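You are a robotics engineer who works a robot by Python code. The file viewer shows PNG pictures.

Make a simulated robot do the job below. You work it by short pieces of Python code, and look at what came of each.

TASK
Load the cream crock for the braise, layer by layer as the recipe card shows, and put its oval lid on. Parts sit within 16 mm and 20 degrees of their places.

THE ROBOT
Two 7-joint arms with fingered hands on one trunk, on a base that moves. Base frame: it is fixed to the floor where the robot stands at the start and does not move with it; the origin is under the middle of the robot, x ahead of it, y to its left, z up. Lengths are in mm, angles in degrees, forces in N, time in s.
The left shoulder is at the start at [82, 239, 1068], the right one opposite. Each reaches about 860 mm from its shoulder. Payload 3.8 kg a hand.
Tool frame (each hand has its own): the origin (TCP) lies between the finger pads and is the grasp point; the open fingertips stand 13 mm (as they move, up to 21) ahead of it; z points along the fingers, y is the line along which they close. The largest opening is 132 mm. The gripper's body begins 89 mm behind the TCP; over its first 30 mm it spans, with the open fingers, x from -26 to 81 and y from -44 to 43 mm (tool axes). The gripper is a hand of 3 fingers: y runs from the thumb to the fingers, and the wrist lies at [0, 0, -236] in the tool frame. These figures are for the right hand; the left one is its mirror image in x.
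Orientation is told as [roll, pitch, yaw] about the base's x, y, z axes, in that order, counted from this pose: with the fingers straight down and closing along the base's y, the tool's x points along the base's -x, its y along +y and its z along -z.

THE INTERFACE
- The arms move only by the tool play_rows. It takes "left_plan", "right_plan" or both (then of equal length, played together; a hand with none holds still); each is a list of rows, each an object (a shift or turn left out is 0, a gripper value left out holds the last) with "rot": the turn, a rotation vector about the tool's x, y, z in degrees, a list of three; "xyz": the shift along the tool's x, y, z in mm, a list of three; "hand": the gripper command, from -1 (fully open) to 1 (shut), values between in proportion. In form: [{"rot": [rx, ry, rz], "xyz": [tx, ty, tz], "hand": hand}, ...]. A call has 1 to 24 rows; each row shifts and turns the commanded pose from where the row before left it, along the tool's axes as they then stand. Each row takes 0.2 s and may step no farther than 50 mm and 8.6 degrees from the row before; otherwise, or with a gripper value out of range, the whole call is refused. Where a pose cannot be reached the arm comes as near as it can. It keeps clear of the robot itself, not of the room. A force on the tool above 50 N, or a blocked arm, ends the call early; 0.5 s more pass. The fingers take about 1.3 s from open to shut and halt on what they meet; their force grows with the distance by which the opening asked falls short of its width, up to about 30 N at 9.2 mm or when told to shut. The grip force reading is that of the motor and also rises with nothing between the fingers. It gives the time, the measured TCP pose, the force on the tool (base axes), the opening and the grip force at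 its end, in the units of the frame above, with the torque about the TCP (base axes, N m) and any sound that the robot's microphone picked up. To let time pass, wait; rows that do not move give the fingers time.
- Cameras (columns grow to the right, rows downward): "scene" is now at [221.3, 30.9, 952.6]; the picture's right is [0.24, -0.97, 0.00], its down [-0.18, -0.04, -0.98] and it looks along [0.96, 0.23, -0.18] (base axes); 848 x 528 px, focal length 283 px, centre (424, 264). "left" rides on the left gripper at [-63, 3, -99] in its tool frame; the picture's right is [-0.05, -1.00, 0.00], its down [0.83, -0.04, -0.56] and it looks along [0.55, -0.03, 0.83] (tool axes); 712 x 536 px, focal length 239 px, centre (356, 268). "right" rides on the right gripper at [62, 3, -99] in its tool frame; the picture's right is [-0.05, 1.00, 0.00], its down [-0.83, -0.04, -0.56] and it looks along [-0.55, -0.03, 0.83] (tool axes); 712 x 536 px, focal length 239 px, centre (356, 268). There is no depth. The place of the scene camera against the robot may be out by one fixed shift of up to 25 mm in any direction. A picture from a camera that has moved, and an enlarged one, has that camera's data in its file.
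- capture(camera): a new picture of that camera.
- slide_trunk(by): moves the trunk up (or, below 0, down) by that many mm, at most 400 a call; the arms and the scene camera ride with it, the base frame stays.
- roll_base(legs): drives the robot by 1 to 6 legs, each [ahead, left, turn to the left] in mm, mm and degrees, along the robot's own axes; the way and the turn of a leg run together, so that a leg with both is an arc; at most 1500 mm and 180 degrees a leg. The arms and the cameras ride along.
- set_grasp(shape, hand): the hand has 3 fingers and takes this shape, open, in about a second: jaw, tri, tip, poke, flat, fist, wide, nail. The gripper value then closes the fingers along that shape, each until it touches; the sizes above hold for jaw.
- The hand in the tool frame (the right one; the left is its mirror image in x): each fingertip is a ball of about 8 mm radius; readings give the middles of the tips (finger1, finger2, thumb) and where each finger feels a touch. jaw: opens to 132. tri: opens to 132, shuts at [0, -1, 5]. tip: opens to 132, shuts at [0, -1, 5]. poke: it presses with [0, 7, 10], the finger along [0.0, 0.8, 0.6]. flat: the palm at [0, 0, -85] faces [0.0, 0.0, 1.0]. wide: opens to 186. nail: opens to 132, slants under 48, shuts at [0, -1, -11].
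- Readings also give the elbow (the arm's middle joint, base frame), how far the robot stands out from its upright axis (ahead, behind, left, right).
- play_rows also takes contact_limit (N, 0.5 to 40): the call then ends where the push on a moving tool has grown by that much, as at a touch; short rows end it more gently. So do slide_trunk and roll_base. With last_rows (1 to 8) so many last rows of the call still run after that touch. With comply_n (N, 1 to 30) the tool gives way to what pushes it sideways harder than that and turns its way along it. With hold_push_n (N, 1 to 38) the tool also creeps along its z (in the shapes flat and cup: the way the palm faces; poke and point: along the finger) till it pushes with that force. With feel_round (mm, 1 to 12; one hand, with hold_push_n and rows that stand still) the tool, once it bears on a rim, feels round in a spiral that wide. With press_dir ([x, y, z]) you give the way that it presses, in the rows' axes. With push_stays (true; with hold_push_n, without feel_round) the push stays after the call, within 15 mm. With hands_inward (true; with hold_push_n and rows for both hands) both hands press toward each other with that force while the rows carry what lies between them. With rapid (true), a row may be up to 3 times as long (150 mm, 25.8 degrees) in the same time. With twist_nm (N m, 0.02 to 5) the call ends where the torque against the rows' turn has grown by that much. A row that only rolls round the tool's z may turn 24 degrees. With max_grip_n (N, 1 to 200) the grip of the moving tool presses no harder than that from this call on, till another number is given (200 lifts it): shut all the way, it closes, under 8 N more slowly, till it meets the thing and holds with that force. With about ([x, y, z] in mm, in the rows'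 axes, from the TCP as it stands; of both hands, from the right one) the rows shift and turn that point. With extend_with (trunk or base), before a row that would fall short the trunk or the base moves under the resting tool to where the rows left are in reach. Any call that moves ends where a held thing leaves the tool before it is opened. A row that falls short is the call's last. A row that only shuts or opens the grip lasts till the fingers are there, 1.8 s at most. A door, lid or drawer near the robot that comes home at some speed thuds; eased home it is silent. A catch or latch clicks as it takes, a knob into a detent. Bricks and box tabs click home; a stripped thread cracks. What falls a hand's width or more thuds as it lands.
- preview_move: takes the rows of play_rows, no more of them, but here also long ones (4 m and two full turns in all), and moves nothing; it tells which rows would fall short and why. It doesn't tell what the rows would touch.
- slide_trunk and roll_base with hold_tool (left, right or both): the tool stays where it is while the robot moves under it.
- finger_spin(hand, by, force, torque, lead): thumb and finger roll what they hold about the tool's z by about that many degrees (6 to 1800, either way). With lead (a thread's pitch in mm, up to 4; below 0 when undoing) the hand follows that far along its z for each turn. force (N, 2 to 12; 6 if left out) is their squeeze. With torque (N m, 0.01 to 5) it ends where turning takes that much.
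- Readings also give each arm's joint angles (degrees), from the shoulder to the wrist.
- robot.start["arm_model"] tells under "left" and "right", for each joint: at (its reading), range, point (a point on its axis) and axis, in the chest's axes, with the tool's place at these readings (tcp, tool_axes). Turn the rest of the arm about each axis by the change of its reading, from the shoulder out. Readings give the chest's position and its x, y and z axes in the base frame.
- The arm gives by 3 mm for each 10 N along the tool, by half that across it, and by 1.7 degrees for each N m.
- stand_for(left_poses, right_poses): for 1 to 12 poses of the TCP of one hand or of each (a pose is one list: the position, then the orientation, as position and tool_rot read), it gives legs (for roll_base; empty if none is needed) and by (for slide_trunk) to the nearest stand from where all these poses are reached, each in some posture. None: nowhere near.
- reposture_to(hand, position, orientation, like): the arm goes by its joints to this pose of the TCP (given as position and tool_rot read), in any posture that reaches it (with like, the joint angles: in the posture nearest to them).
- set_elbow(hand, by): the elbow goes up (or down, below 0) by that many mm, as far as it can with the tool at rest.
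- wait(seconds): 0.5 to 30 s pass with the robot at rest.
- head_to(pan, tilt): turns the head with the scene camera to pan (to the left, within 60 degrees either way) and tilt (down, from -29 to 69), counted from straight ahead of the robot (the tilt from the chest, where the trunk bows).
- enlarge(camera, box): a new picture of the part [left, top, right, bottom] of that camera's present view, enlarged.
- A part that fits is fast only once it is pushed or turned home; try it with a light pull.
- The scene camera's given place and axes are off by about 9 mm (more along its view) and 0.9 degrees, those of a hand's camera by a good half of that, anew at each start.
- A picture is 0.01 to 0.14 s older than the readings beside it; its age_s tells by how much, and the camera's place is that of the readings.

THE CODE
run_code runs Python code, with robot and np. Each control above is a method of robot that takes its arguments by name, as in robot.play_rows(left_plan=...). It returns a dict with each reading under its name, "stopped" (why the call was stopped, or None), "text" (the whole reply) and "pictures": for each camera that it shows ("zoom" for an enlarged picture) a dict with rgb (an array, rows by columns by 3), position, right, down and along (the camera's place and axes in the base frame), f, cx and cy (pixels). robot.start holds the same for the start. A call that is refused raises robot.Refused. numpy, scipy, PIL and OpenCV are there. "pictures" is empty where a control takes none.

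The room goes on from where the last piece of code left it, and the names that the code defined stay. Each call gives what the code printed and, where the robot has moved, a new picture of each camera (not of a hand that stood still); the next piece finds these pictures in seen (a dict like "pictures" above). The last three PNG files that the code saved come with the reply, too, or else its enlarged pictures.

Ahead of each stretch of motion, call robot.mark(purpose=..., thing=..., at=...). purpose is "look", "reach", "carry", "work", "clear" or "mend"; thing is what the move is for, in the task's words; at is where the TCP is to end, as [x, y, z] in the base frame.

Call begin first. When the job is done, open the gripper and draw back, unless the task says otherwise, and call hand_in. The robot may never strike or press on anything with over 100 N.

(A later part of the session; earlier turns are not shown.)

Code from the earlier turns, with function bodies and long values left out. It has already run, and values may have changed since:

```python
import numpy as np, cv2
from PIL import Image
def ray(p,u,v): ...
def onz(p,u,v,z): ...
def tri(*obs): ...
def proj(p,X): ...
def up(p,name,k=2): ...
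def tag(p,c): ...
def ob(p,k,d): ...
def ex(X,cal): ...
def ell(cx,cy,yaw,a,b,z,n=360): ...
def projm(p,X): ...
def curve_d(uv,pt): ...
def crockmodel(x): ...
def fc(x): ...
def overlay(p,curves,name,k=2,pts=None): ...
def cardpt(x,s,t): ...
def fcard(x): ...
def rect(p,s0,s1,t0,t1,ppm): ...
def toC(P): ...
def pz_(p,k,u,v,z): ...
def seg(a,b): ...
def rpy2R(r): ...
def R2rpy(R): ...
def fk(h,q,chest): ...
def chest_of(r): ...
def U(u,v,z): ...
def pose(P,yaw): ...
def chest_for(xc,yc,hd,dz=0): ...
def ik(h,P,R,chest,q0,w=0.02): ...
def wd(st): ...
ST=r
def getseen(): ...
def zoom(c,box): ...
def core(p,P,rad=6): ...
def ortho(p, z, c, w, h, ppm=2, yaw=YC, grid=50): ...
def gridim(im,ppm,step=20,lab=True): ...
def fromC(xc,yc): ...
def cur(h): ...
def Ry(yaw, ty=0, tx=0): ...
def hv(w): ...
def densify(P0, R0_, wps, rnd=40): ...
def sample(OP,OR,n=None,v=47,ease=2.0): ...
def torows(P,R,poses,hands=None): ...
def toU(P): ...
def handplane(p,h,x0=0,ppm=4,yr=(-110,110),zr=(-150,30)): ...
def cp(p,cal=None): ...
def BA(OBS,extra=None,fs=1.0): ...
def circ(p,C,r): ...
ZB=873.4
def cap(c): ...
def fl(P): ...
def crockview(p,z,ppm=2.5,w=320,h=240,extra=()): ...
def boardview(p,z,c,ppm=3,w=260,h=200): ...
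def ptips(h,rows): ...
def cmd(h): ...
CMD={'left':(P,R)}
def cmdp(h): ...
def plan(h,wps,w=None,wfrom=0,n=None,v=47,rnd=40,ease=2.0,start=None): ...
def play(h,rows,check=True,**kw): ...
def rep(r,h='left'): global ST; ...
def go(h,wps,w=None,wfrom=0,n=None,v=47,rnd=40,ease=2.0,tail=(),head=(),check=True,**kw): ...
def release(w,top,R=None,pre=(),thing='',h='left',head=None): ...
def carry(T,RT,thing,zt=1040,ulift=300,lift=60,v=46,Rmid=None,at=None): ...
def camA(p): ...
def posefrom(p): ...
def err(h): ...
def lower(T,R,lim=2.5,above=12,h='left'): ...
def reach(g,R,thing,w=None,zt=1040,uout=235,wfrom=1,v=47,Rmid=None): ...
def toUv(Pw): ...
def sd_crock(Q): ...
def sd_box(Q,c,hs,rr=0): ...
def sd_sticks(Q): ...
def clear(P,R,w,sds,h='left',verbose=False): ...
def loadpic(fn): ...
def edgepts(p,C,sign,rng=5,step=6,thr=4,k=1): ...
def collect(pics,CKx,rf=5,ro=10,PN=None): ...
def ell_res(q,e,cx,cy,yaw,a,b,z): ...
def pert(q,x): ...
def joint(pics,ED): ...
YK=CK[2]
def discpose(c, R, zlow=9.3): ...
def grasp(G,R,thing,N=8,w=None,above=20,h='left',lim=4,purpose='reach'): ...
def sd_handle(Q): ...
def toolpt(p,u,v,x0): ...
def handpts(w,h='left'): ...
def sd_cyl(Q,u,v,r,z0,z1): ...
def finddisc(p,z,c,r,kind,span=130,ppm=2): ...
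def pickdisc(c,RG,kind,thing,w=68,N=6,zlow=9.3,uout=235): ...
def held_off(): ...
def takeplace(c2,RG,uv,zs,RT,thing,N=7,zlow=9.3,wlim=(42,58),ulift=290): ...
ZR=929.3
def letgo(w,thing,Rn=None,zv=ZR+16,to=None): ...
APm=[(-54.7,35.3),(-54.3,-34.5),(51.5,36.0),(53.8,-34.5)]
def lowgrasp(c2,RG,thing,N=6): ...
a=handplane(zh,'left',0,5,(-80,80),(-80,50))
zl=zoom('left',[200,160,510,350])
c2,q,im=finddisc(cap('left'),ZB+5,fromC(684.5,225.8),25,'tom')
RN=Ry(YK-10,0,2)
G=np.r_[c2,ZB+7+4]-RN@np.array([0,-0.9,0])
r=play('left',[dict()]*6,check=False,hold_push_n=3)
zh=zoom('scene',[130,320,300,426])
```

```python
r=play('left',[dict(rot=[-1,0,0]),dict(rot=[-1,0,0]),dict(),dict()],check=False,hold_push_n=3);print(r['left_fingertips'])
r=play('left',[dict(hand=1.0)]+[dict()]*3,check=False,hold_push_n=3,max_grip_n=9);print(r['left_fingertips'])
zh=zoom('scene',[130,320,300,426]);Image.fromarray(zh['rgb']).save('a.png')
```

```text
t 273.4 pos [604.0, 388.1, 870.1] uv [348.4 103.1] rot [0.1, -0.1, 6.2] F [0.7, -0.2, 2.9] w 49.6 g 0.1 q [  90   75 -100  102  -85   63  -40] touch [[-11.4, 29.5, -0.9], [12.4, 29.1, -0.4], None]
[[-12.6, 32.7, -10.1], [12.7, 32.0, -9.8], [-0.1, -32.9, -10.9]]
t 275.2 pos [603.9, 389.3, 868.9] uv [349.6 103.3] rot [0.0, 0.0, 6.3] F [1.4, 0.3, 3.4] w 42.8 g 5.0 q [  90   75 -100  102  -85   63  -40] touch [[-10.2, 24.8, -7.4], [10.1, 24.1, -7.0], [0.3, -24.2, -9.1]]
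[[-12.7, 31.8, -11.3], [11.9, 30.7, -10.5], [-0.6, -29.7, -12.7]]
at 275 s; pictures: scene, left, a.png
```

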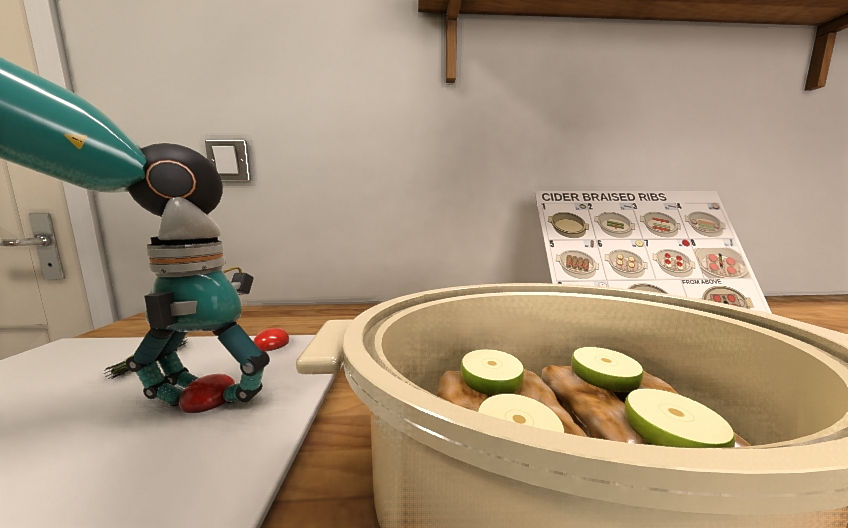

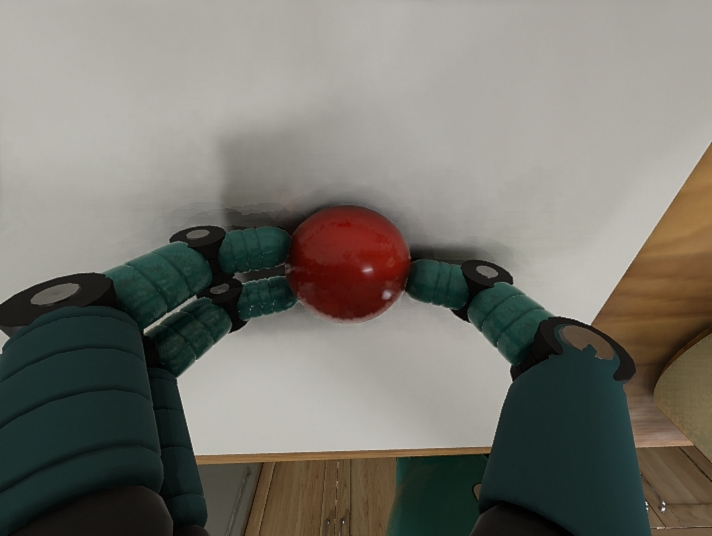

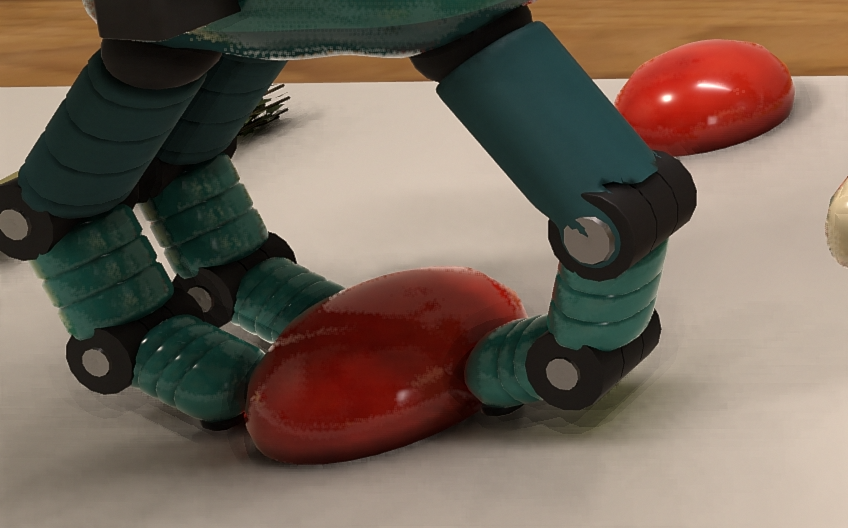

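```python
CMD['left']=None
r=play('left',[dict(xyz=[0,0,-3]),dict(xyz=[0,0,-5]),dict(xyz=[0,0,-6])],check=False);print(r['left_fingertips'])
zh=zoom('scene',[130,320,300,426]);Image.fromarray(zh['rgb']).save('a.png')
```

```text
t 276.2 pos [603.0, 388.7, 881.9] uv [349.2 102.3] rot [-0.1, 0.1, 6.3] F [0.6, 0.9, -0.3] w 42.6 g 9.2 q [ 91  76 -99 102 -84  64 -41] touch [[-9.2, 24.3, -5.8], [7.9, 24.8, -4.1], [2.1, -22.6, -7.0]]
[[-12.4, 30.6, -10.7], [12.1, 28.8, -11.2], [0.0, -28.2, -12.0]]
at 276 s; pictures: scene, left, a.png
```

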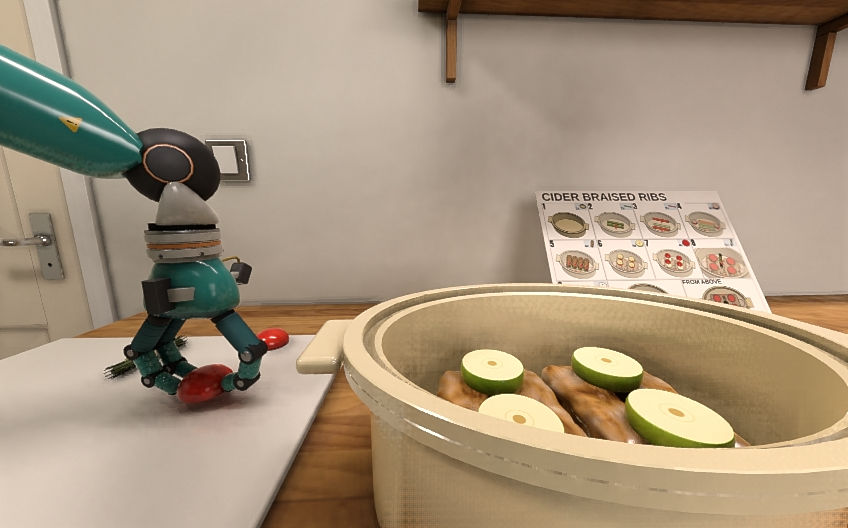

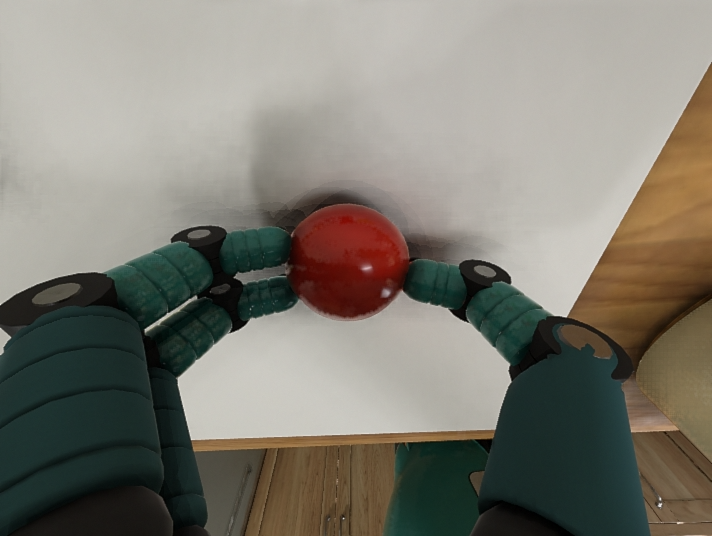

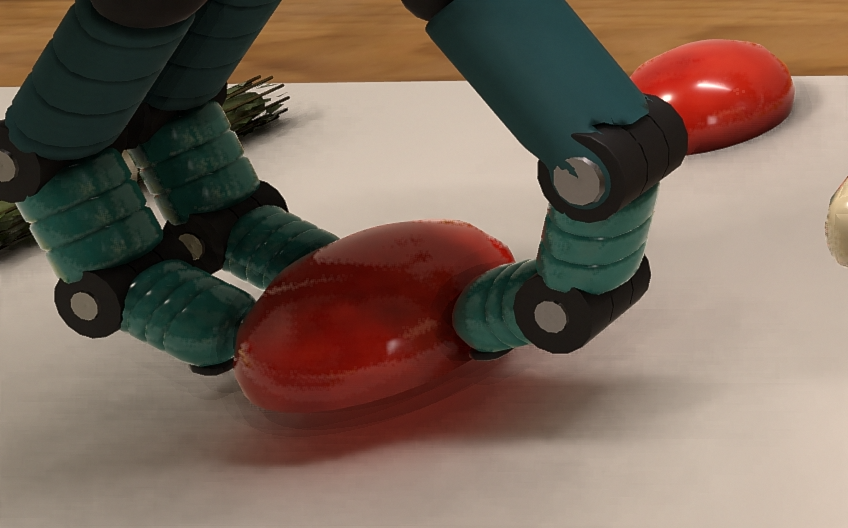

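```python
robot.mark(purpose="carry",thing="tomato half",at=fl(U(*APm[0],ZR+14)))
p1=cap('left')
r=play('left',[dict(xyz=[0,0,-4])]*6,check=False);print(r['left_fingertips'])
p2=cap('left')
def redbox(p):
    f=p['rgb'][170:350,260:450].astype(float);m=(f[...,0]>1.9*f[...,1])&(f[...,0]>45);m=cv2.morphologyEx(m.astype(np.uint8),cv2.MORPH_CLOSE,np.ones((9,9)));yy,xx=np.nonzero(m);return round(xx.mean()+260,1),round(yy.mean()+170,1),m.sum()
print(redbox(p1),redbox(p2))
print('finger',toolpt(p1,200,236,-20.5),toolpt(p1,57,294,-21),'thumb',toolpt(p1,485,272,-10),toolpt(p1,587,341,-11))
```

```text
t 277.9 pos [603.3, 389.9, 906.2] uv [350.3 102.9] rot [0.0, 0.1, 6.3] F [0.3, 0.0, -0.5] w 42.0 g 9.1 q [ 93  78 -98 103 -82  67 -42] touch [[-9.1, 25.6, -6.1], [7.5, 24.6, -5.4], [0.5, -22.9, -8.0]]
[[-12.1, 30.6, -9.7], [12.1, 29.8, -10.7], [0.0, -28.2, -12.0]]
(np.float64(348.0), np.float64(260.7), np.uint64(10156)) (np.float64(346.6), np.float64(260.7), np.uint64(10117))
finger [-20.5   50.38 -22.69] [-21.    64.17 -53.24] thumb [-10.   -49.29 -19.05] [-11.   -61.87 -50.95]
at 278 s; pictures: scene, left
```

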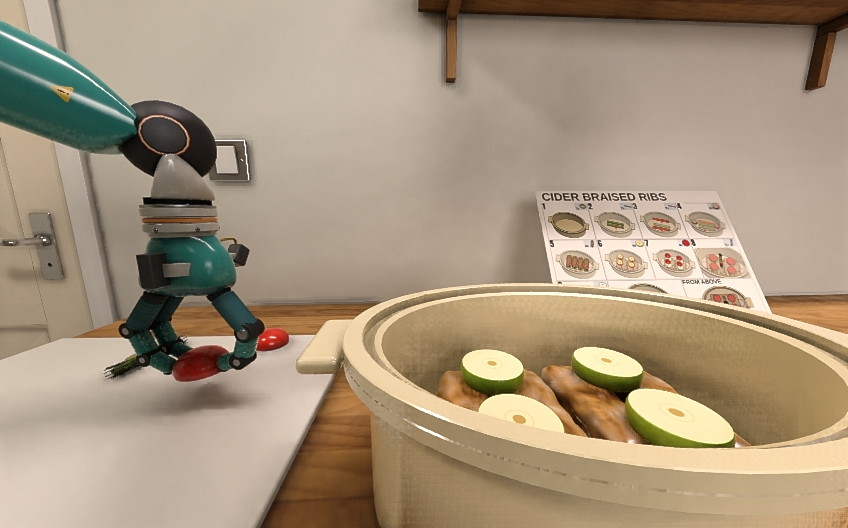

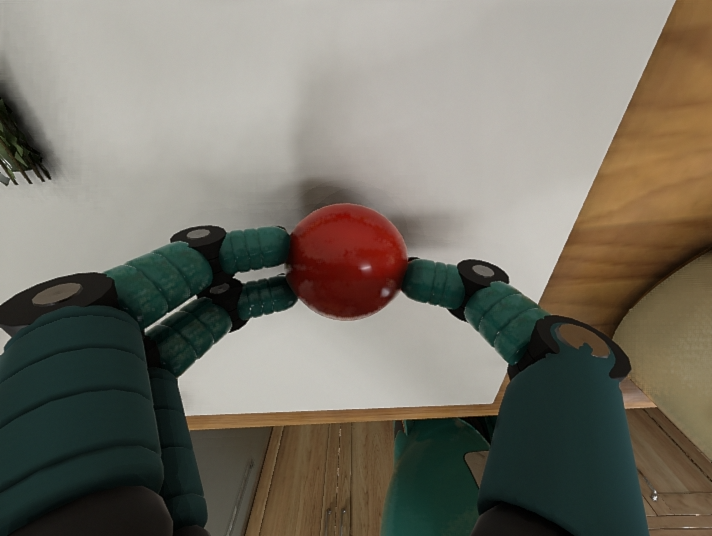

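```python
_hp=handpts
def nailpts():
    F=[(33,-11),(53.5,-22),(66.5,-53),(31,-88)];Th=[(-33,-11),(-53.5,-20),(-65.5,-51),(-30,-88)];out=[]
    for x,ch_ in((12,F),(-12,F),(0,Th)):
        for k,(ra,rb) in enumerate([(8.2,9),(10,10.5),(11,11.5)]):
            for t in np.linspace(0,1,5): out.append((x,ch_[k][0]+(ch_[k+1][0]-ch_[k][0])*t,ch_[k][1]+(ch_[k+1][1]-ch_[k][1])*t,ra+(rb-ra)*t))
    return np.r_[np.array(out),_hp(50)[45:]]
handpts=lambda w,h='left': nailpts() if w=='nail' else _hp(w,h)
ZA=ZR+16
for i,(u,v) in enumerate(APm):
    oth=lambda Q:np.min([sd_cyl(Q,*APm[j],25,ZA,ZA+20) for j in range(4) if j!=i],0)
    print((u,v),[(dy,clear(U(u,v,ZA-2),Ry(YK+dy),'nail',[sd_crock,oth])) for dy in(-25,-15,0,15,25)])
RT=Ry(YK-15);T=U(*APm[0],ZA-2)-RT@np.array([0.5,2,0])
CMD['left']=None
r=carry(T+[0,0,22],RT,'tomato half',zt=1030,ulift=290,lift=45,at=T,v=36)
assert not r['stopped'];print(r['left_fingertips'],redbox(cap('left')))
```

```text
(-54.7, 35.3) [(-25, [20.2, 17.2]), (-15, [14.0, 14.5]), (0, [5.5, 16.7]), (15, [-1.1, 14.6]), (25, [-5.3, 17.6])]
(-54.3, -34.5) [(-25, [-4.5, 18.4]), (-15, [-0.5, 16.3]), (0, [6.1, 18.7]), (15, [14.6, 16.3]), (25, [20.7, 19.2])]
(51.5, 36.0) [(-25, [-8.6, 25.0]), (-15, [-5.5, 18.9]), (0, [1.6, 15.2]), (15, [9.6, 19.3]), (25, [15.6, 17.7])]
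(53.8, -34.5) [(-25, [14.0, 19.9]), (-15, [8.4, 20.8]), (0, [0.8, 16.9]), (15, [-5.9, 20.8]), (25, [-8.6, 27.0])]
t 281.6 pos [653.1, -18.3, 966.8] uv [-55.4  35.9] rot [0.2, 0.1, 1.4] F [0.6, 0.3, -1.4] w 42.0 g 8.3 q [109  16 -90  60 -73  80 -25] touch [[-9.3, 26.3, -5.2], [8.0, 25.1, -5.7], [-0.3, -23.0, -6.8]]
[[-12.1, 30.6, -9.7], [12.1, 29.8, -10.7], [0.0, -28.2, -12.0]] (np.float64(344.6), np.float64(255.3), np.uint64(10899))
at 282 s; pictures: scene, left
```

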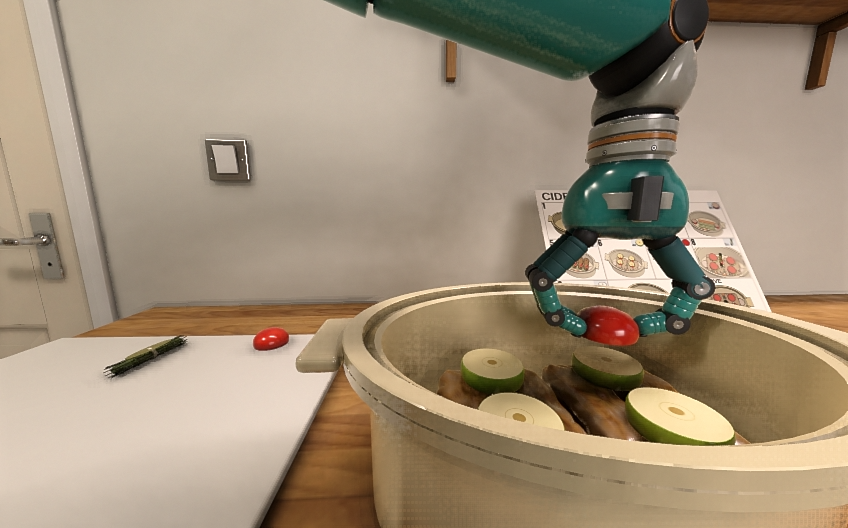

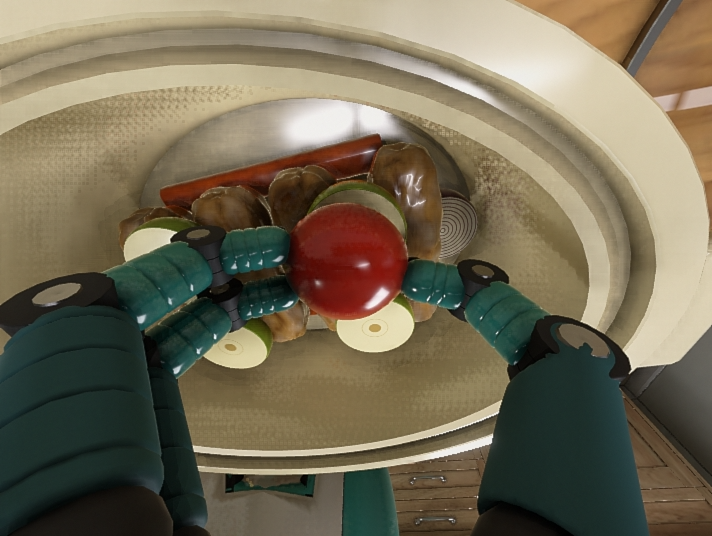

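```python
r=lower(T-[0,0,2.5],RT,lim=2)
assert r['left_position'][2]<ZA+3
pc=letgo(49,'tomato half',zv=ZA+5)
c,q,_=finddisc(pc,ZA+5,U(*APm[0],0),25,'tom',76);print('placed',toU(c),q)
def reachtom(c,RG,uout=235):
    reach(np.r_[fromC(*c),ZB+36],RG,'tomato half',uout=uout)
    c2,q,im=finddisc(cap('left'),ZB+5,fromC(*c),25,'tom');print('found',toC(c2).round(1),q);Image.fromarray(im).save('b.png');return c2,q
RG=Ry(YK+18);c2,q=reachtom((818,224),RG)
```

```text
t 283.9 pos [653.6, -19.9, 941.7] uv [-57.1  36. ] rot [0.2, 0.1, 1.4] F [-0.4, 1.2, 0.8] w 42.0 g 8.9 q [107  14 -91  59 -74  78 -25] touch [[-8.3, 26.3, -6.2], [7.9, 25.0, -4.8], [-0.2, -22.8, -6.8]]
   stopped in row 6 (left hand): the force on the tool changed by as much as was asked; the commanded pose now lies on the row's line, as far along as the tool got
t 285.9 pos [631.3, 2.7, 1030.5] uv [-29.1  20.9] rot [0.0, -0.2, 1.4] F [0.2, 0.9, 0.7] w 49.8 g 0.1 q [114  24 -87  71 -70  84 -20] touch None
placed [-56.01  37.01] 0.72
t 288.8 pos [734.5, 421.9, 908.3] uv [344.1 237.8] rot [0.2, 0.2, 34.5] F [-0.1, 0.6, -0.9] w 49.8 g 0.0 q [ 91  58 -94  60 -74  75 -38] touch None
found [819.2 223.7] 0.63
at 289 s; pictures: scene, left, a.png, b.png
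```

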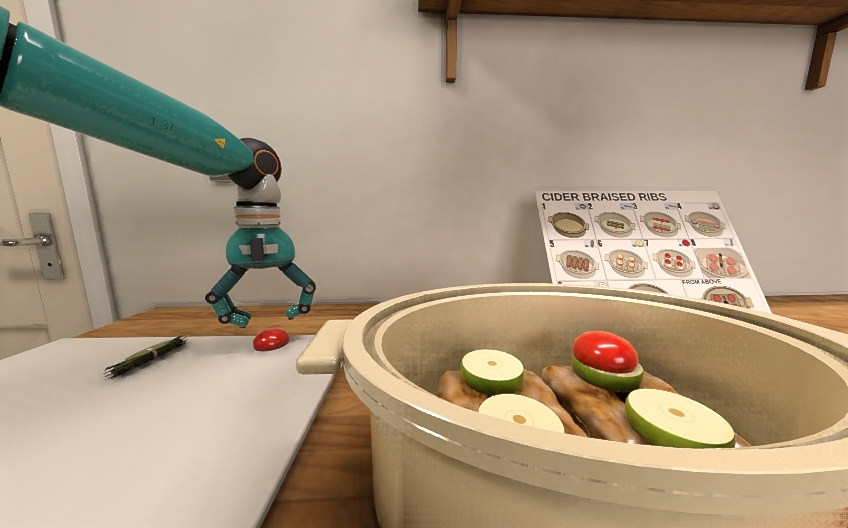

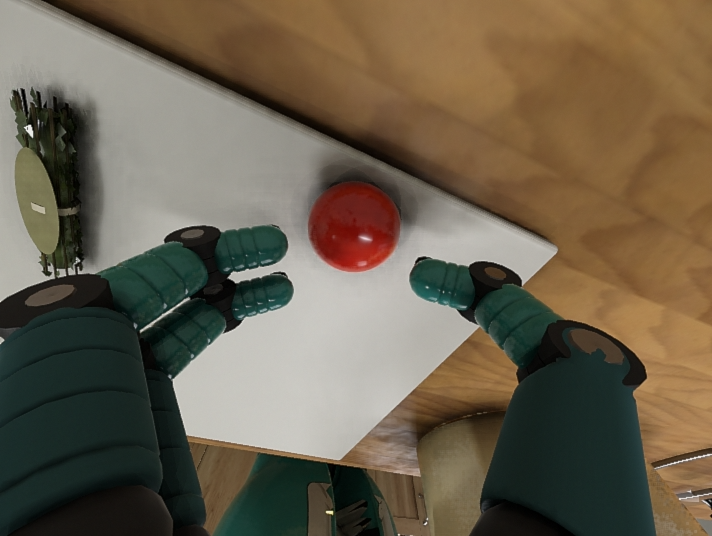

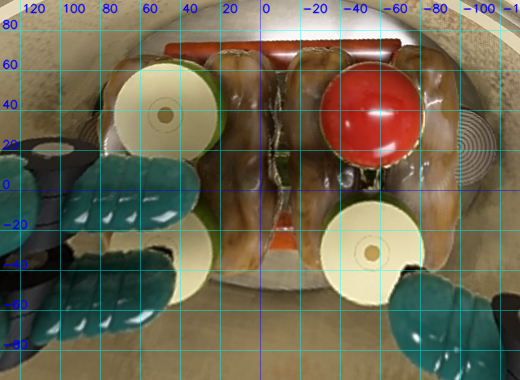

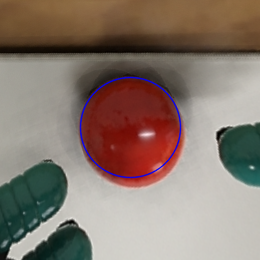

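```python
def nailgrasp(c2,RG):
    G=np.r_[c2,ZB-1.0]-RG@np.array([0,0.8,0]);robot.mark(purpose='reach',thing='tomato half',at=fl(G-[0,0,3]))
    r=go('left',[(G+[0,0,18],RG),(G,RG)],v=10,rnd=5,ease=1,contact_limit=2.5)
    assert r['left_position'][2]<ZB+3
    r=play('left',[dict()]*5,check=False,hold_push_n=3)
    r=play('left',[dict(hand=1.0)]+[dict()]*2,check=False,hold_push_n=3,max_grip_n=9);print(r['left_fingertips'])
def naillift(at):
    robot.mark(purpose='carry',thing='tomato half',at=fl(at))
    r=play('left',[dict(xyz=[0,0,-z]) for z in(3,5,6,8)],check=False);print(r['left_fingertips'])
    return (not r['stopped']) and r['left_gripper_width']>40 and r['left_grip_force']>6
nailgrasp(fromC(818.7,223.3),RG);ok=naillift(U(*APm[1],ZA-2));print(ok)
```

```text
t 290.6 pos [738.0, 420.2, 872.7] uv [341.5 240.7] rot [0.1, 0.1, 34.3] F [-0.1, 0.5, 1.1] w 49.8 g 0.0 q [ 88  56 -94  57 -74  72 -39] touch None
t 291.8 pos [736.3, 419.8, 870.8] uv [341.6 238.9] rot [0.2, 0.0, 34.5] F [-0.4, 0.1, 2.8] w 49.3 g 0.1 q [ 87  55 -94  57 -74  71 -39] touch [[-11.9, 29.5, -2.2], None, [-0.4, -27.3, -2.0]]
t 292.7 pos [736.3, 419.7, 870.3] uv [341.5 238.9] rot [0.1, 0.1, 34.4] F [-0.7, 0.8, 1.7] w 46.4 g 5.1 q [ 87  56 -94  57 -74  71 -39] touch [[-10.2, 24.5, -5.6], [8.7, 24.3, -7.8], [1.0, -25.1, -8.1]]
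[[-12.1, 29.8, -10.8], [11.9, 30.3, -11.4], [0.5, -31.6, -12.1]]
t 293.9 pos [738.5, 418.8, 892.8] uv [340.  240.8] rot [0.1, 0.1, 34.4] F [0.2, 0.2, -1.1] w 40.7 g 9.1 q [ 89  57 -94  59 -74  73 -38] touch [[-7.6, 23.9, -5.3], [8.1, 24.6, -4.8], [2.2, -25.8, -5.3]]
[[-11.6, 28.0, -10.9], [11.8, 29.1, -11.1], [0.0, -30.7, -12.0]]
True
at 294 s; pictures: scene, left
```

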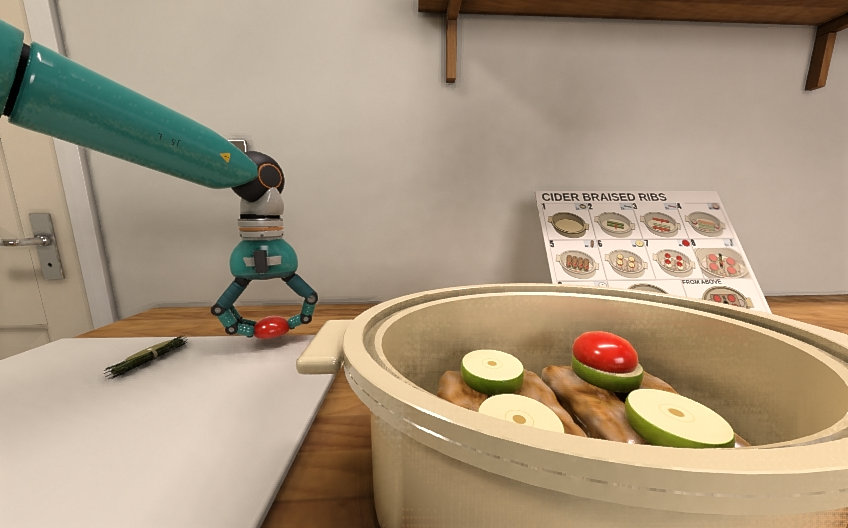

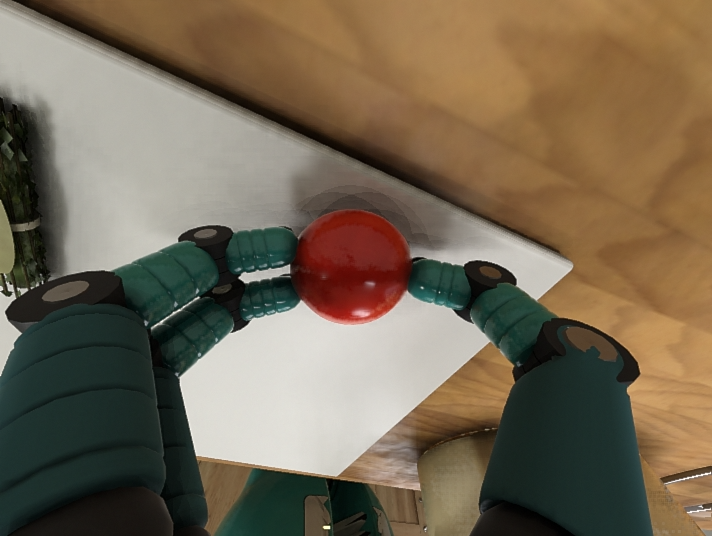

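```python
APm=[(-55.5,35.5),(-55.3,-34),(51,36.3),(53,-34.5)]
def placetom(i,RT,off):
    T=U(*APm[i],ZA-2)-RT@np.array([off[0],off[1],0])
    r=carry(T+[0,0,22],RT,'tomato half',zt=1030,ulift=290,lift=45,at=T,v=36)
    assert not r['stopped'] and r['left_grip_force']>6
    r=lower(T-[0,0,2],RT,lim=2);assert r['left_position'][2]<ZA+3
    pc=letgo(48.5,'tomato half',zv=ZA+5)
    c,q,_=finddisc(pc,ZA+5,U(*APm[i],0),25,'tom',76);print('placed',toU(c),q)
placetom(1,Ry(YK+18),(2.3,0))
RG=Ry(YK+22);c2,q=reachtom((650,548),RG)
```

```text
t 298.1 pos [588.4, -36.6, 965.1] uv [-54.8 -31.3] rot [0.1, 0.1, 34.5] F [-0.5, 0.5, -1.4] w 40.8 g 9.5 q [112  18 -91  76 -72  76  22] touch [[-7.8, 22.6, -5.1], [7.7, 23.2, -5.0], [2.5, -25.5, -5.1]]
t 299.8 pos [586.6, -36.8, 942.9] uv [-54.5 -33.1] rot [0.1, 0.1, 34.5] F [-0.1, -0.2, -0.1] w 40.8 g 8.9 q [110  17 -92  76 -74  74  22] touch [[-7.7, 22.5, -5.2], [7.7, 24.2, -5.0], [2.3, -25.0, -4.8]]
t 301.7 pos [593.2, -5.8, 1030.3] uv [-26.6 -18. ] rot [0.2, 0.1, 34.5] F [-0.2, 0.2, 0.3] w 48.7 g 0.1 q [115  25 -88  80 -69  81  20] touch None
placed [-55.93 -37.77] 0.66
t 305.7 pos [491.6, 693.5, 909.2] uv [673.1  81.1] rot [0.3, 0.0, 38.3] F [0.1, -1.1, 0.1] w 48.7 g 0.1 q [ 78 105 -99  84 -69  64 -63] touch None
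found [650.8 549.2] 0.69
at 306 s; pictures: scene, left, a.png, b.png
```

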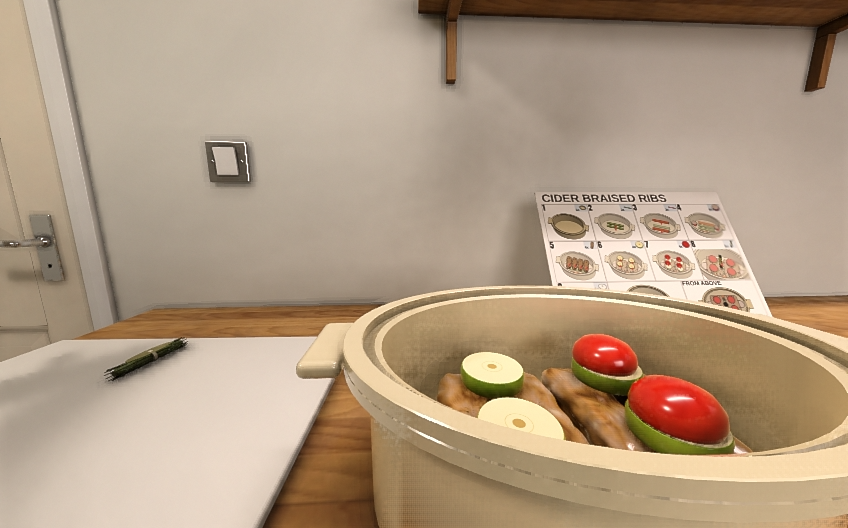

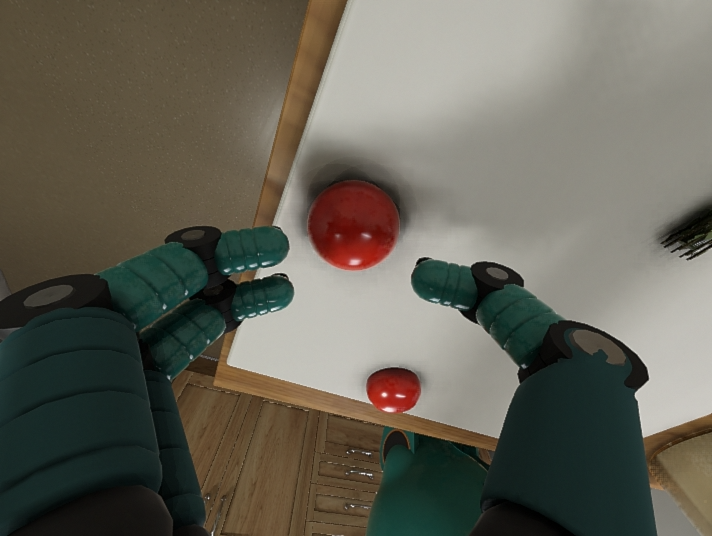

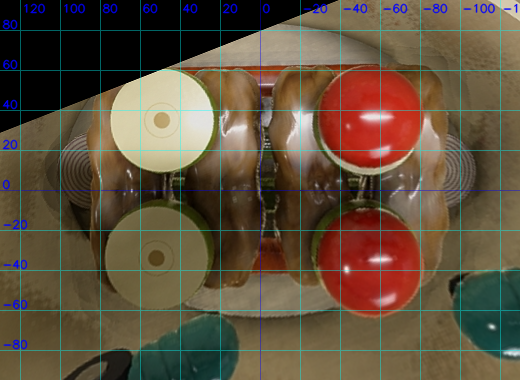

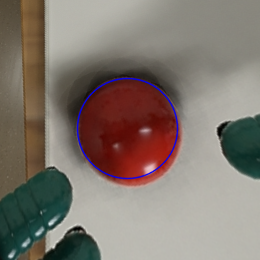

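```python
nailgrasp(fromC(650.5,549),RG);ok=naillift(U(*APm[2],ZA-2));print(ok)
```

```text
t 307.5 pos [492.1, 693.7, 873.1] uv [673.1  81.6] rot [0.3, 0.0, 38.3] F [-0.3, 0.5, -0.3] w 48.7 g 0.0 q [  74  102 -101   82  -67   58  -63] touch None
t 308.7 pos [491.7, 692.9, 870.2] uv [672.5  81. ] rot [0.3, 0.1, 38.3] F [0.1, -0.7, 3.6] w 48.6 g 0.1 q [  73  102 -101   82  -68   58  -63] touch [[-12.5, 28.0, -2.8], [11.1, 28.4, -2.3], [0.2, -28.3, -4.5]]
t 309.8 pos [492.0, 692.6, 869.9] uv [672.1  81.2] rot [0.3, 0.0, 38.3] F [-0.5, -0.3, 2.7] w 43.1 g 5.2 q [  73  102 -101   82  -67   58  -63] touch [[-9.8, 25.2, -6.6], [9.5, 25.4, -8.1], [0.2, -23.7, -9.2]]
[[-12.2, 30.6, -10.7], [12.3, 29.6, -10.9], [-0.1, -29.7, -11.5]]
t 310.9 pos [492.5, 694.0, 889.5] uv [673.3  82.1] rot [0.3, -0.1, 38.3] F [0.5, 0.2, -0.5] w 42.6 g 9.1 q [ 75 103 -99  83 -68  61 -63] touch [[-7.9, 26.8, -4.9], [8.1, 25.3, -6.1], [-1.7, -22.6, -6.5]]
[[-12.2, 30.6, -10.7], [12.3, 29.6, -10.9], [-0.1, -29.7, -11.5]]
True
at 311 s; pictures: scene, left
```

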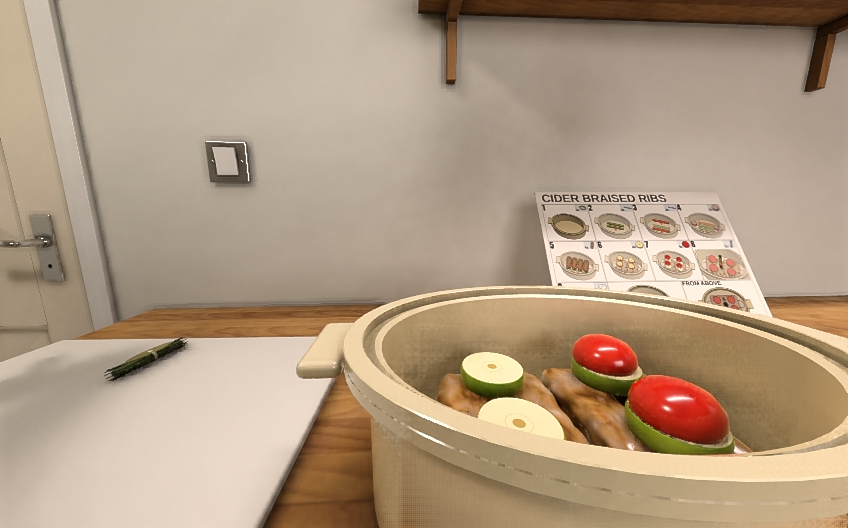

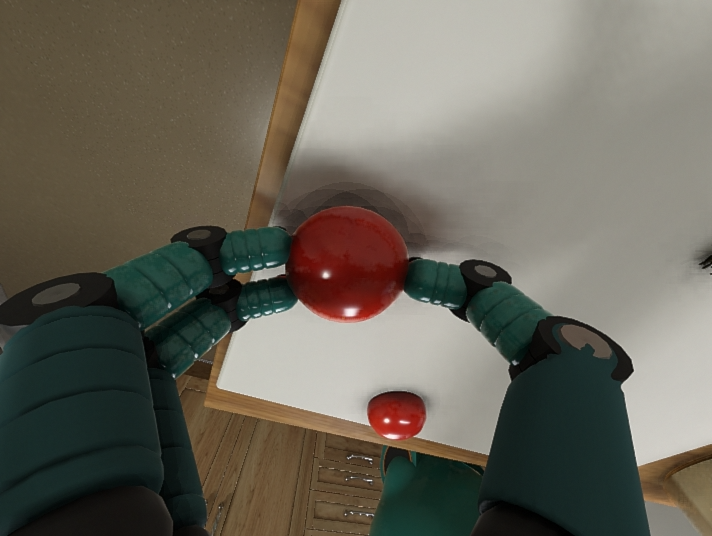

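```python
APm[2]=(50.3,35.7);APm[3]=(52.5,-34.2)
def placetom(i,RT,off,v=39):
    T=U(*APm[i],ZA-2)-RT@np.array([off[0],off[1],0])
    r=carry(T+[0,0,22],RT,'tomato half',zt=1030,ulift=290,lift=45,at=T,v=v)
    assert not r['stopped'] and r['left_grip_force']>6
    r=lower(T-[0,0,2.5],RT,lim=2);assert r['left_position'][2]<ZA+3
    pc=letgo(48.5,'tomato half',zv=ZA+5)
    c,q,_=finddisc(pc,ZA+5,U(*APm[i],0),25,'tom',76);print('placed',toU(c),q);return pc
placetom(2,Ry(YK+22),(1,2))
RG=Ry(YK-22);c2,q=reachtom((523,442),RG)
```

```text
t 315.6 pos [625.5, 82.8, 964.8] uv [49.4 37.9] rot [-0.2, 0.1, 38.4] F [-0.4, 0.2, -0.4] w 42.3 g 9.4 q [102  35 -86  86 -79  80  19] touch [[-7.3, 25.4, -5.0], [8.6, 25.4, -5.6], [-1.9, -23.2, -5.8]]
t 317.6 pos [624.6, 81.4, 938.9] uv [48.3 36.6] rot [-0.2, 0.1, 38.4] F [-0.7, 1.8, 0.5] w 42.3 g 9.2 q [100  34 -87  86 -81  78  19] touch [[-8.3, 25.1, -5.7], [8.5, 24.7, -6.2], [-2.1, -23.1, -6.1]]
   stopped in row 6 (left hand): the force on the tool changed by as much as was asked; the commanded pose now lies on the row's line, as far along as the tool got
t 319.1 pos [608.3, 84.0, 1028.0] uv [55.3 21.7] rot [-0.3, 0.1, 38.4] F [0.6, 0.4, -0.6] w 48.5 g 0.1 q [107  39 -82  90 -75  85  20] touch None
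placed [50.01 36.94] 0.74
t 322.3 pos [394.5, 560.9, 910.2] uv [573.1 -49.4] rot [-0.1, -0.2, -5.6] F [0.0, 0.5, 1.1] w 48.5 g 0.0 q [ 77 122 -99 126 -85  58 -79] touch None
found [520.7 441.8] 0.64
at 322 s; pictures: scene, left, a.png, b.png
```

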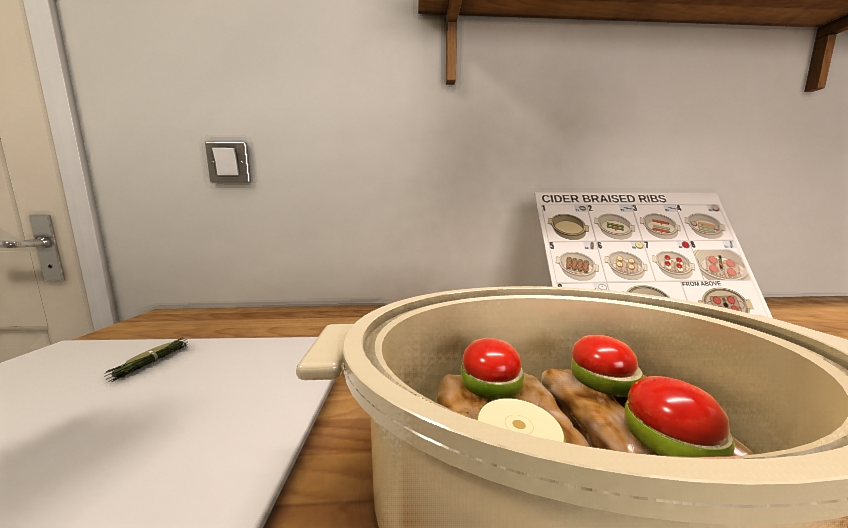

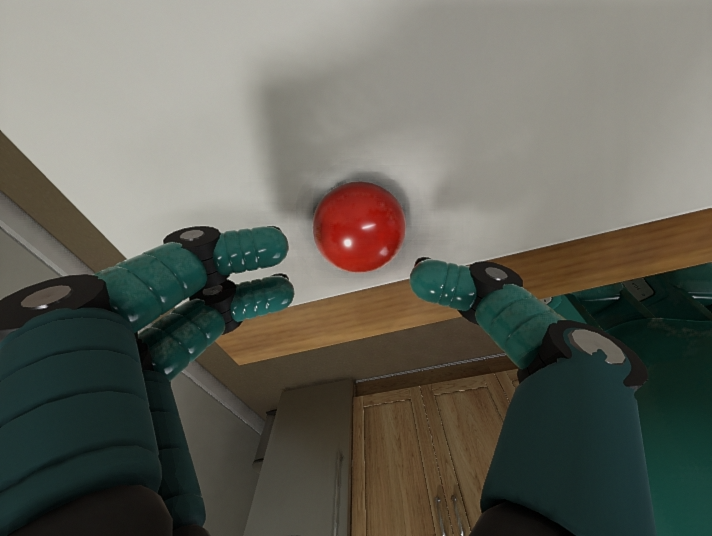

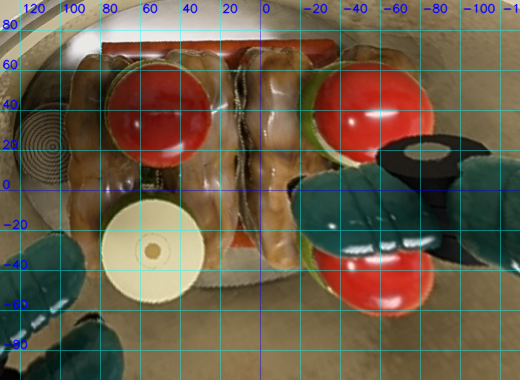

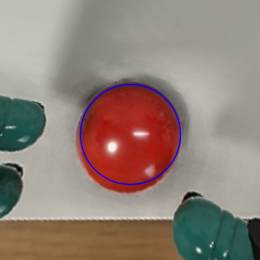

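```python
nailgrasp(fromC(520.7,441.8),RG);ok=naillift(U(*APm[3],ZA-2));print(ok)
if ok:
    t=np.array(ST['left_fingertips']);oy=((t[0,1]+t[1,1])/2+t[2,1])/2+1.2;rb=redbox(cap('left'));print(oy,rb)
    pc=placetom(3,Ry(YK-22),((rb[1]-260)*0.45,oy))
```

```text
t 324.2 pos [392.8, 556.4, 871.9] uv [569.3 -52.3] rot [0.1, -0.2, -5.6] F [-0.1, -0.4, -0.1] w 48.5 g 0.0 q [  73  117 -102  125  -90   51  -75] touch None
t 325.4 pos [392.2, 557.7, 869.4] uv [570.7 -52.5] rot [0.2, -0.2, -5.7] F [-1.0, -0.4, 3.4] w 48.5 g 0.1 q [  72  117 -102  125  -90   51  -74] touch [[-10.0, 27.3, -1.7], [12.9, 28.0, -1.8], None]
t 326.5 pos [392.5, 557.3, 869.2] uv [570.2 -52.3] rot [0.2, -0.2, -5.7] F [0.8, 1.3, 2.1] w 42.2 g 4.5 q [  72  117 -102  125  -90   51  -74] touch [[-9.6, 24.7, -7.0], [9.9, 22.7, -7.2], [0.9, -24.9, -8.9]]
[[-12.6, 29.3, -10.5], [11.7, 28.8, -11.8], [-0.2, -32.1, -11.2]]
t 327.8 pos [392.1, 555.9, 891.5] uv [569.  -53.1] rot [-0.1, 0.1, -5.7] F [-0.2, -0.2, -0.4] w 40.6 g 8.9 q [ 74 120 -99 126 -87  55 -77] touch [[-8.3, 24.0, -5.2], [7.7, 24.1, -3.8], [1.5, -24.8, -6.0]]
[[-12.6, 29.3, -10.5], [12.5, 28.2, -10.6], [0.4, -31.7, -12.4]]
True
-0.2749999999999997 (np.float64(351.1), np.float64(263.6), np.uint64(10570))
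t 331.8 pos [560.0, 64.5, 966.4] uv [ 50.2 -30.1] rot [-0.1, -0.2, -5.7] F [0.2, -0.2, -0.5] w 40.5 g 8.4 q [101  36 -83 100 -83  80 -12] touch [[-7.2, 23.4, -4.5], [8.1, 24.2, -4.0], [1.0, -25.0, -5.1]]
t 333.8 pos [557.2, 63.5, 941.6] uv [ 50.  -33.1] rot [-0.1, -0.1, -5.7] F [0.2, 0.2, 0.5] w 40.9 g 9.0 q [ 99  35 -84 100 -85  79 -11] touch [[-7.5, 23.5, -4.3], [8.3, 24.8, -4.6], [0.8, -25.1, -4.7]]
   stopped in row 6 (left hand): the force on the tool changed by as much as was asked; the commanded pose now lies on the row's line, as far along as the tool got
t 335.7 pos [570.2, 71.3, 1028.6] uv [ 53.9 -18.4] rot [-0.2, -0.1, -5.7] F [-0.2, 0.1, 0.6] w 48.6 g 0.0 q [105  39 -78  97 -77  86 -16] touch None
placed [ 50.63 -30.51] 0.72
at 336 s; pictures: scene, left, a.png
```

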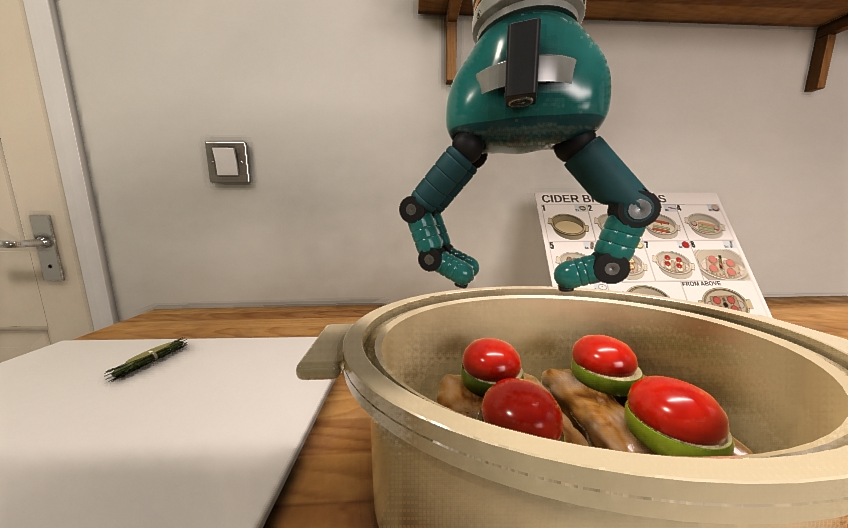

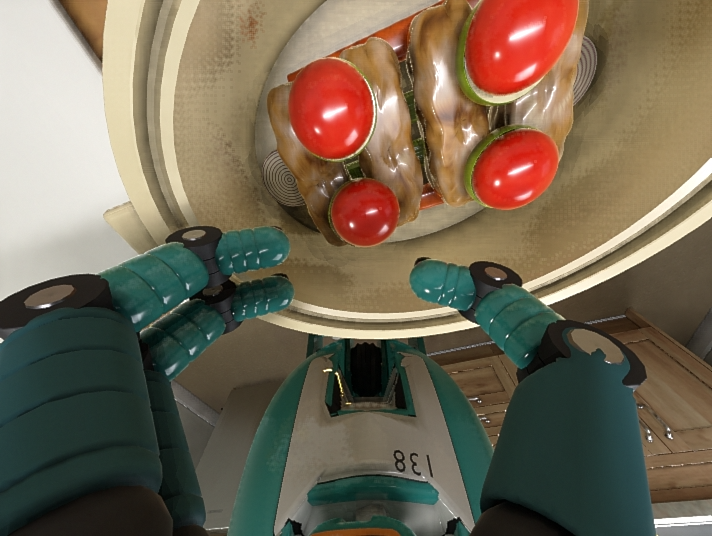

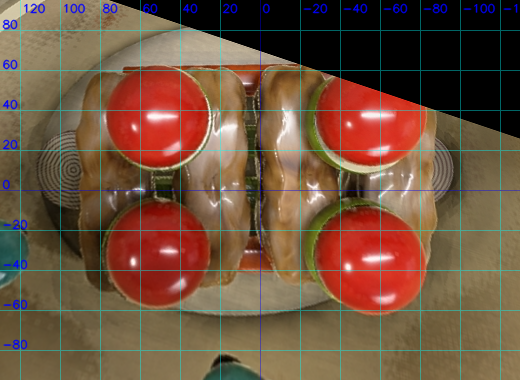

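```python
TM=[(-56,37),(-56,-37),(50.5,36.5),(51,-31.5)]
def sd_stacks(Q):
    d=[sd_cyl(Q,u,v,27.5,ZR,ZA) for u,v in APm]
    for u,v in TM: d+=[sd_cyl(Q,u,v,25*np.sqrt(1-(z/21)**2),ZA,ZA+z+1.5) for z in(0,4,8,11,14,17,19.5)]
    return np.min(d,0)
def sd_ribs(Q): return np.min([sd_box(Q,np.array([u,0,ZR-20]),(22,67,20),11) for u in(-85,-30,22.5,78)],0)
for th in(0,-8,-15,-22):
    RT=Ry(YK,0,th);print(th,[(h_,clear(U(-3.7,1.5,ZR+h_)-RT@np.array([0,0,5]),RT,23,[sd_stacks,sd_ribs])) for h_ in(9,12,15,18)])
robot.mark(purpose="reach",thing="herb bundle",at=fl(np.r_[fromC(773,372),925]))
r=rep(robot.set_grasp(shape='jaw',hand='left'));CMD['left']=None
RG=Ry(10);r=reach(np.r_[fromC(773,372),925],RG,'herb bundle',w=32,wfrom=0)
pb=cap('left');Image.fromarray(boardview(pb,ZB+12,(773,372),4,120,140)).save('b.png')
```

```text
0 [(9, [-3.1, 0.8]), (12, [-1.7, 3.8]), (15, [-0.2, 6.8]), (18, [1.6, 9.8])]
-8 [(9, [0.9, -1.0]), (12, [2.4, 2.0]), (15, [4.2, 5.0]), (18, [5.5, 8.0])]
-15 [(9, [2.8, -3.4]), (12, [4.4, -0.4]), (15, [6.2, 2.6]), (18, [7.3, 5.6])]
-22 [(9, [0.4, -5.7]), (12, [1.7, -2.7]), (15, [3.2, 0.3]), (18, [5.2, 3.3])]
t 336.6 pos [570.2, 71.3, 1028.8] uv [ 53.9 -18.4] rot [-0.2, -0.2, -5.7] F [0.5, -0.5, 0.4] w 128.0 g 0.1 q [106  39 -78  97 -77  86 -16] touch None
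t 339.9 pos [656.8, 554.8, 928.3] uv [493.5 200.6] rot [-0.2, 0.1, 9.8] F [-0.3, -0.2, 0.7] w 31.1 g 0.1 q [ 79  79 -81  71 -78  78 -72] touch None
at 340 s; pictures: scene, left, b.png
```

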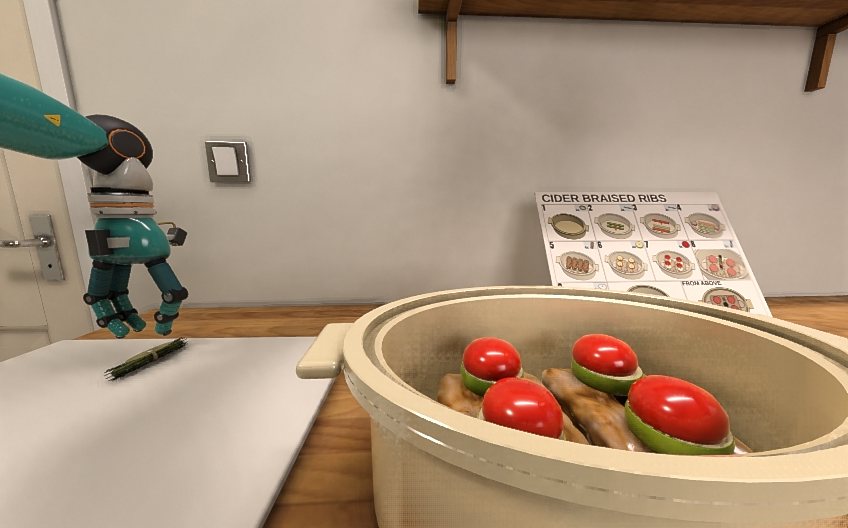

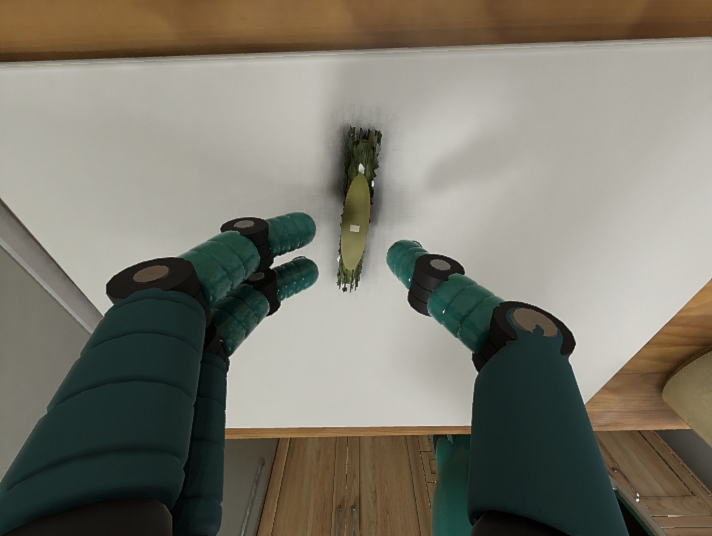

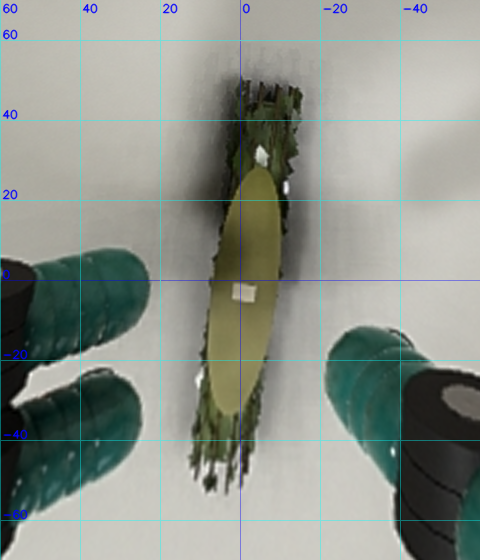

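```python
RG=Ry(7.3);r=lowgrasp(fromC(772.3,370.7),RG,'herb bundle',N=6)
```

```text
t 342.6 pos [654.9, 552.1, 887.0] uv [491.5 198. ] rot [-0.1, 0.0, 7.4] F [-0.4, 0.8, 0.8] w 32.5 g 0.1 q [ 76  77 -84  70 -78  72 -74] touch [[-11.5, 23.2, 14.9], None, None]
   stopped in row 8 (left hand): the force on the tool changed by as much as was asked; the commanded pose now lies on the row's line, as far along as the tool got
t 344.2 pos [655.1, 553.9, 887.4] uv [493.1 198.7] rot [-0.1, 0.0, 7.4] F [-1.1, -0.1, 0.8] w 10.8 g 5.7 q [ 76  77 -84  70 -78  72 -74] touch [[-11.4, 7.2, 4.9], [12.3, 7.2, 5.6], [0.2, -8.6, 4.2]]
[[-12.2, 12.9, 6.0], [12.7, 13.4, 5.7], [-0.2, -16.4, 3.8]]
at 344 s; pictures: scene, left
```

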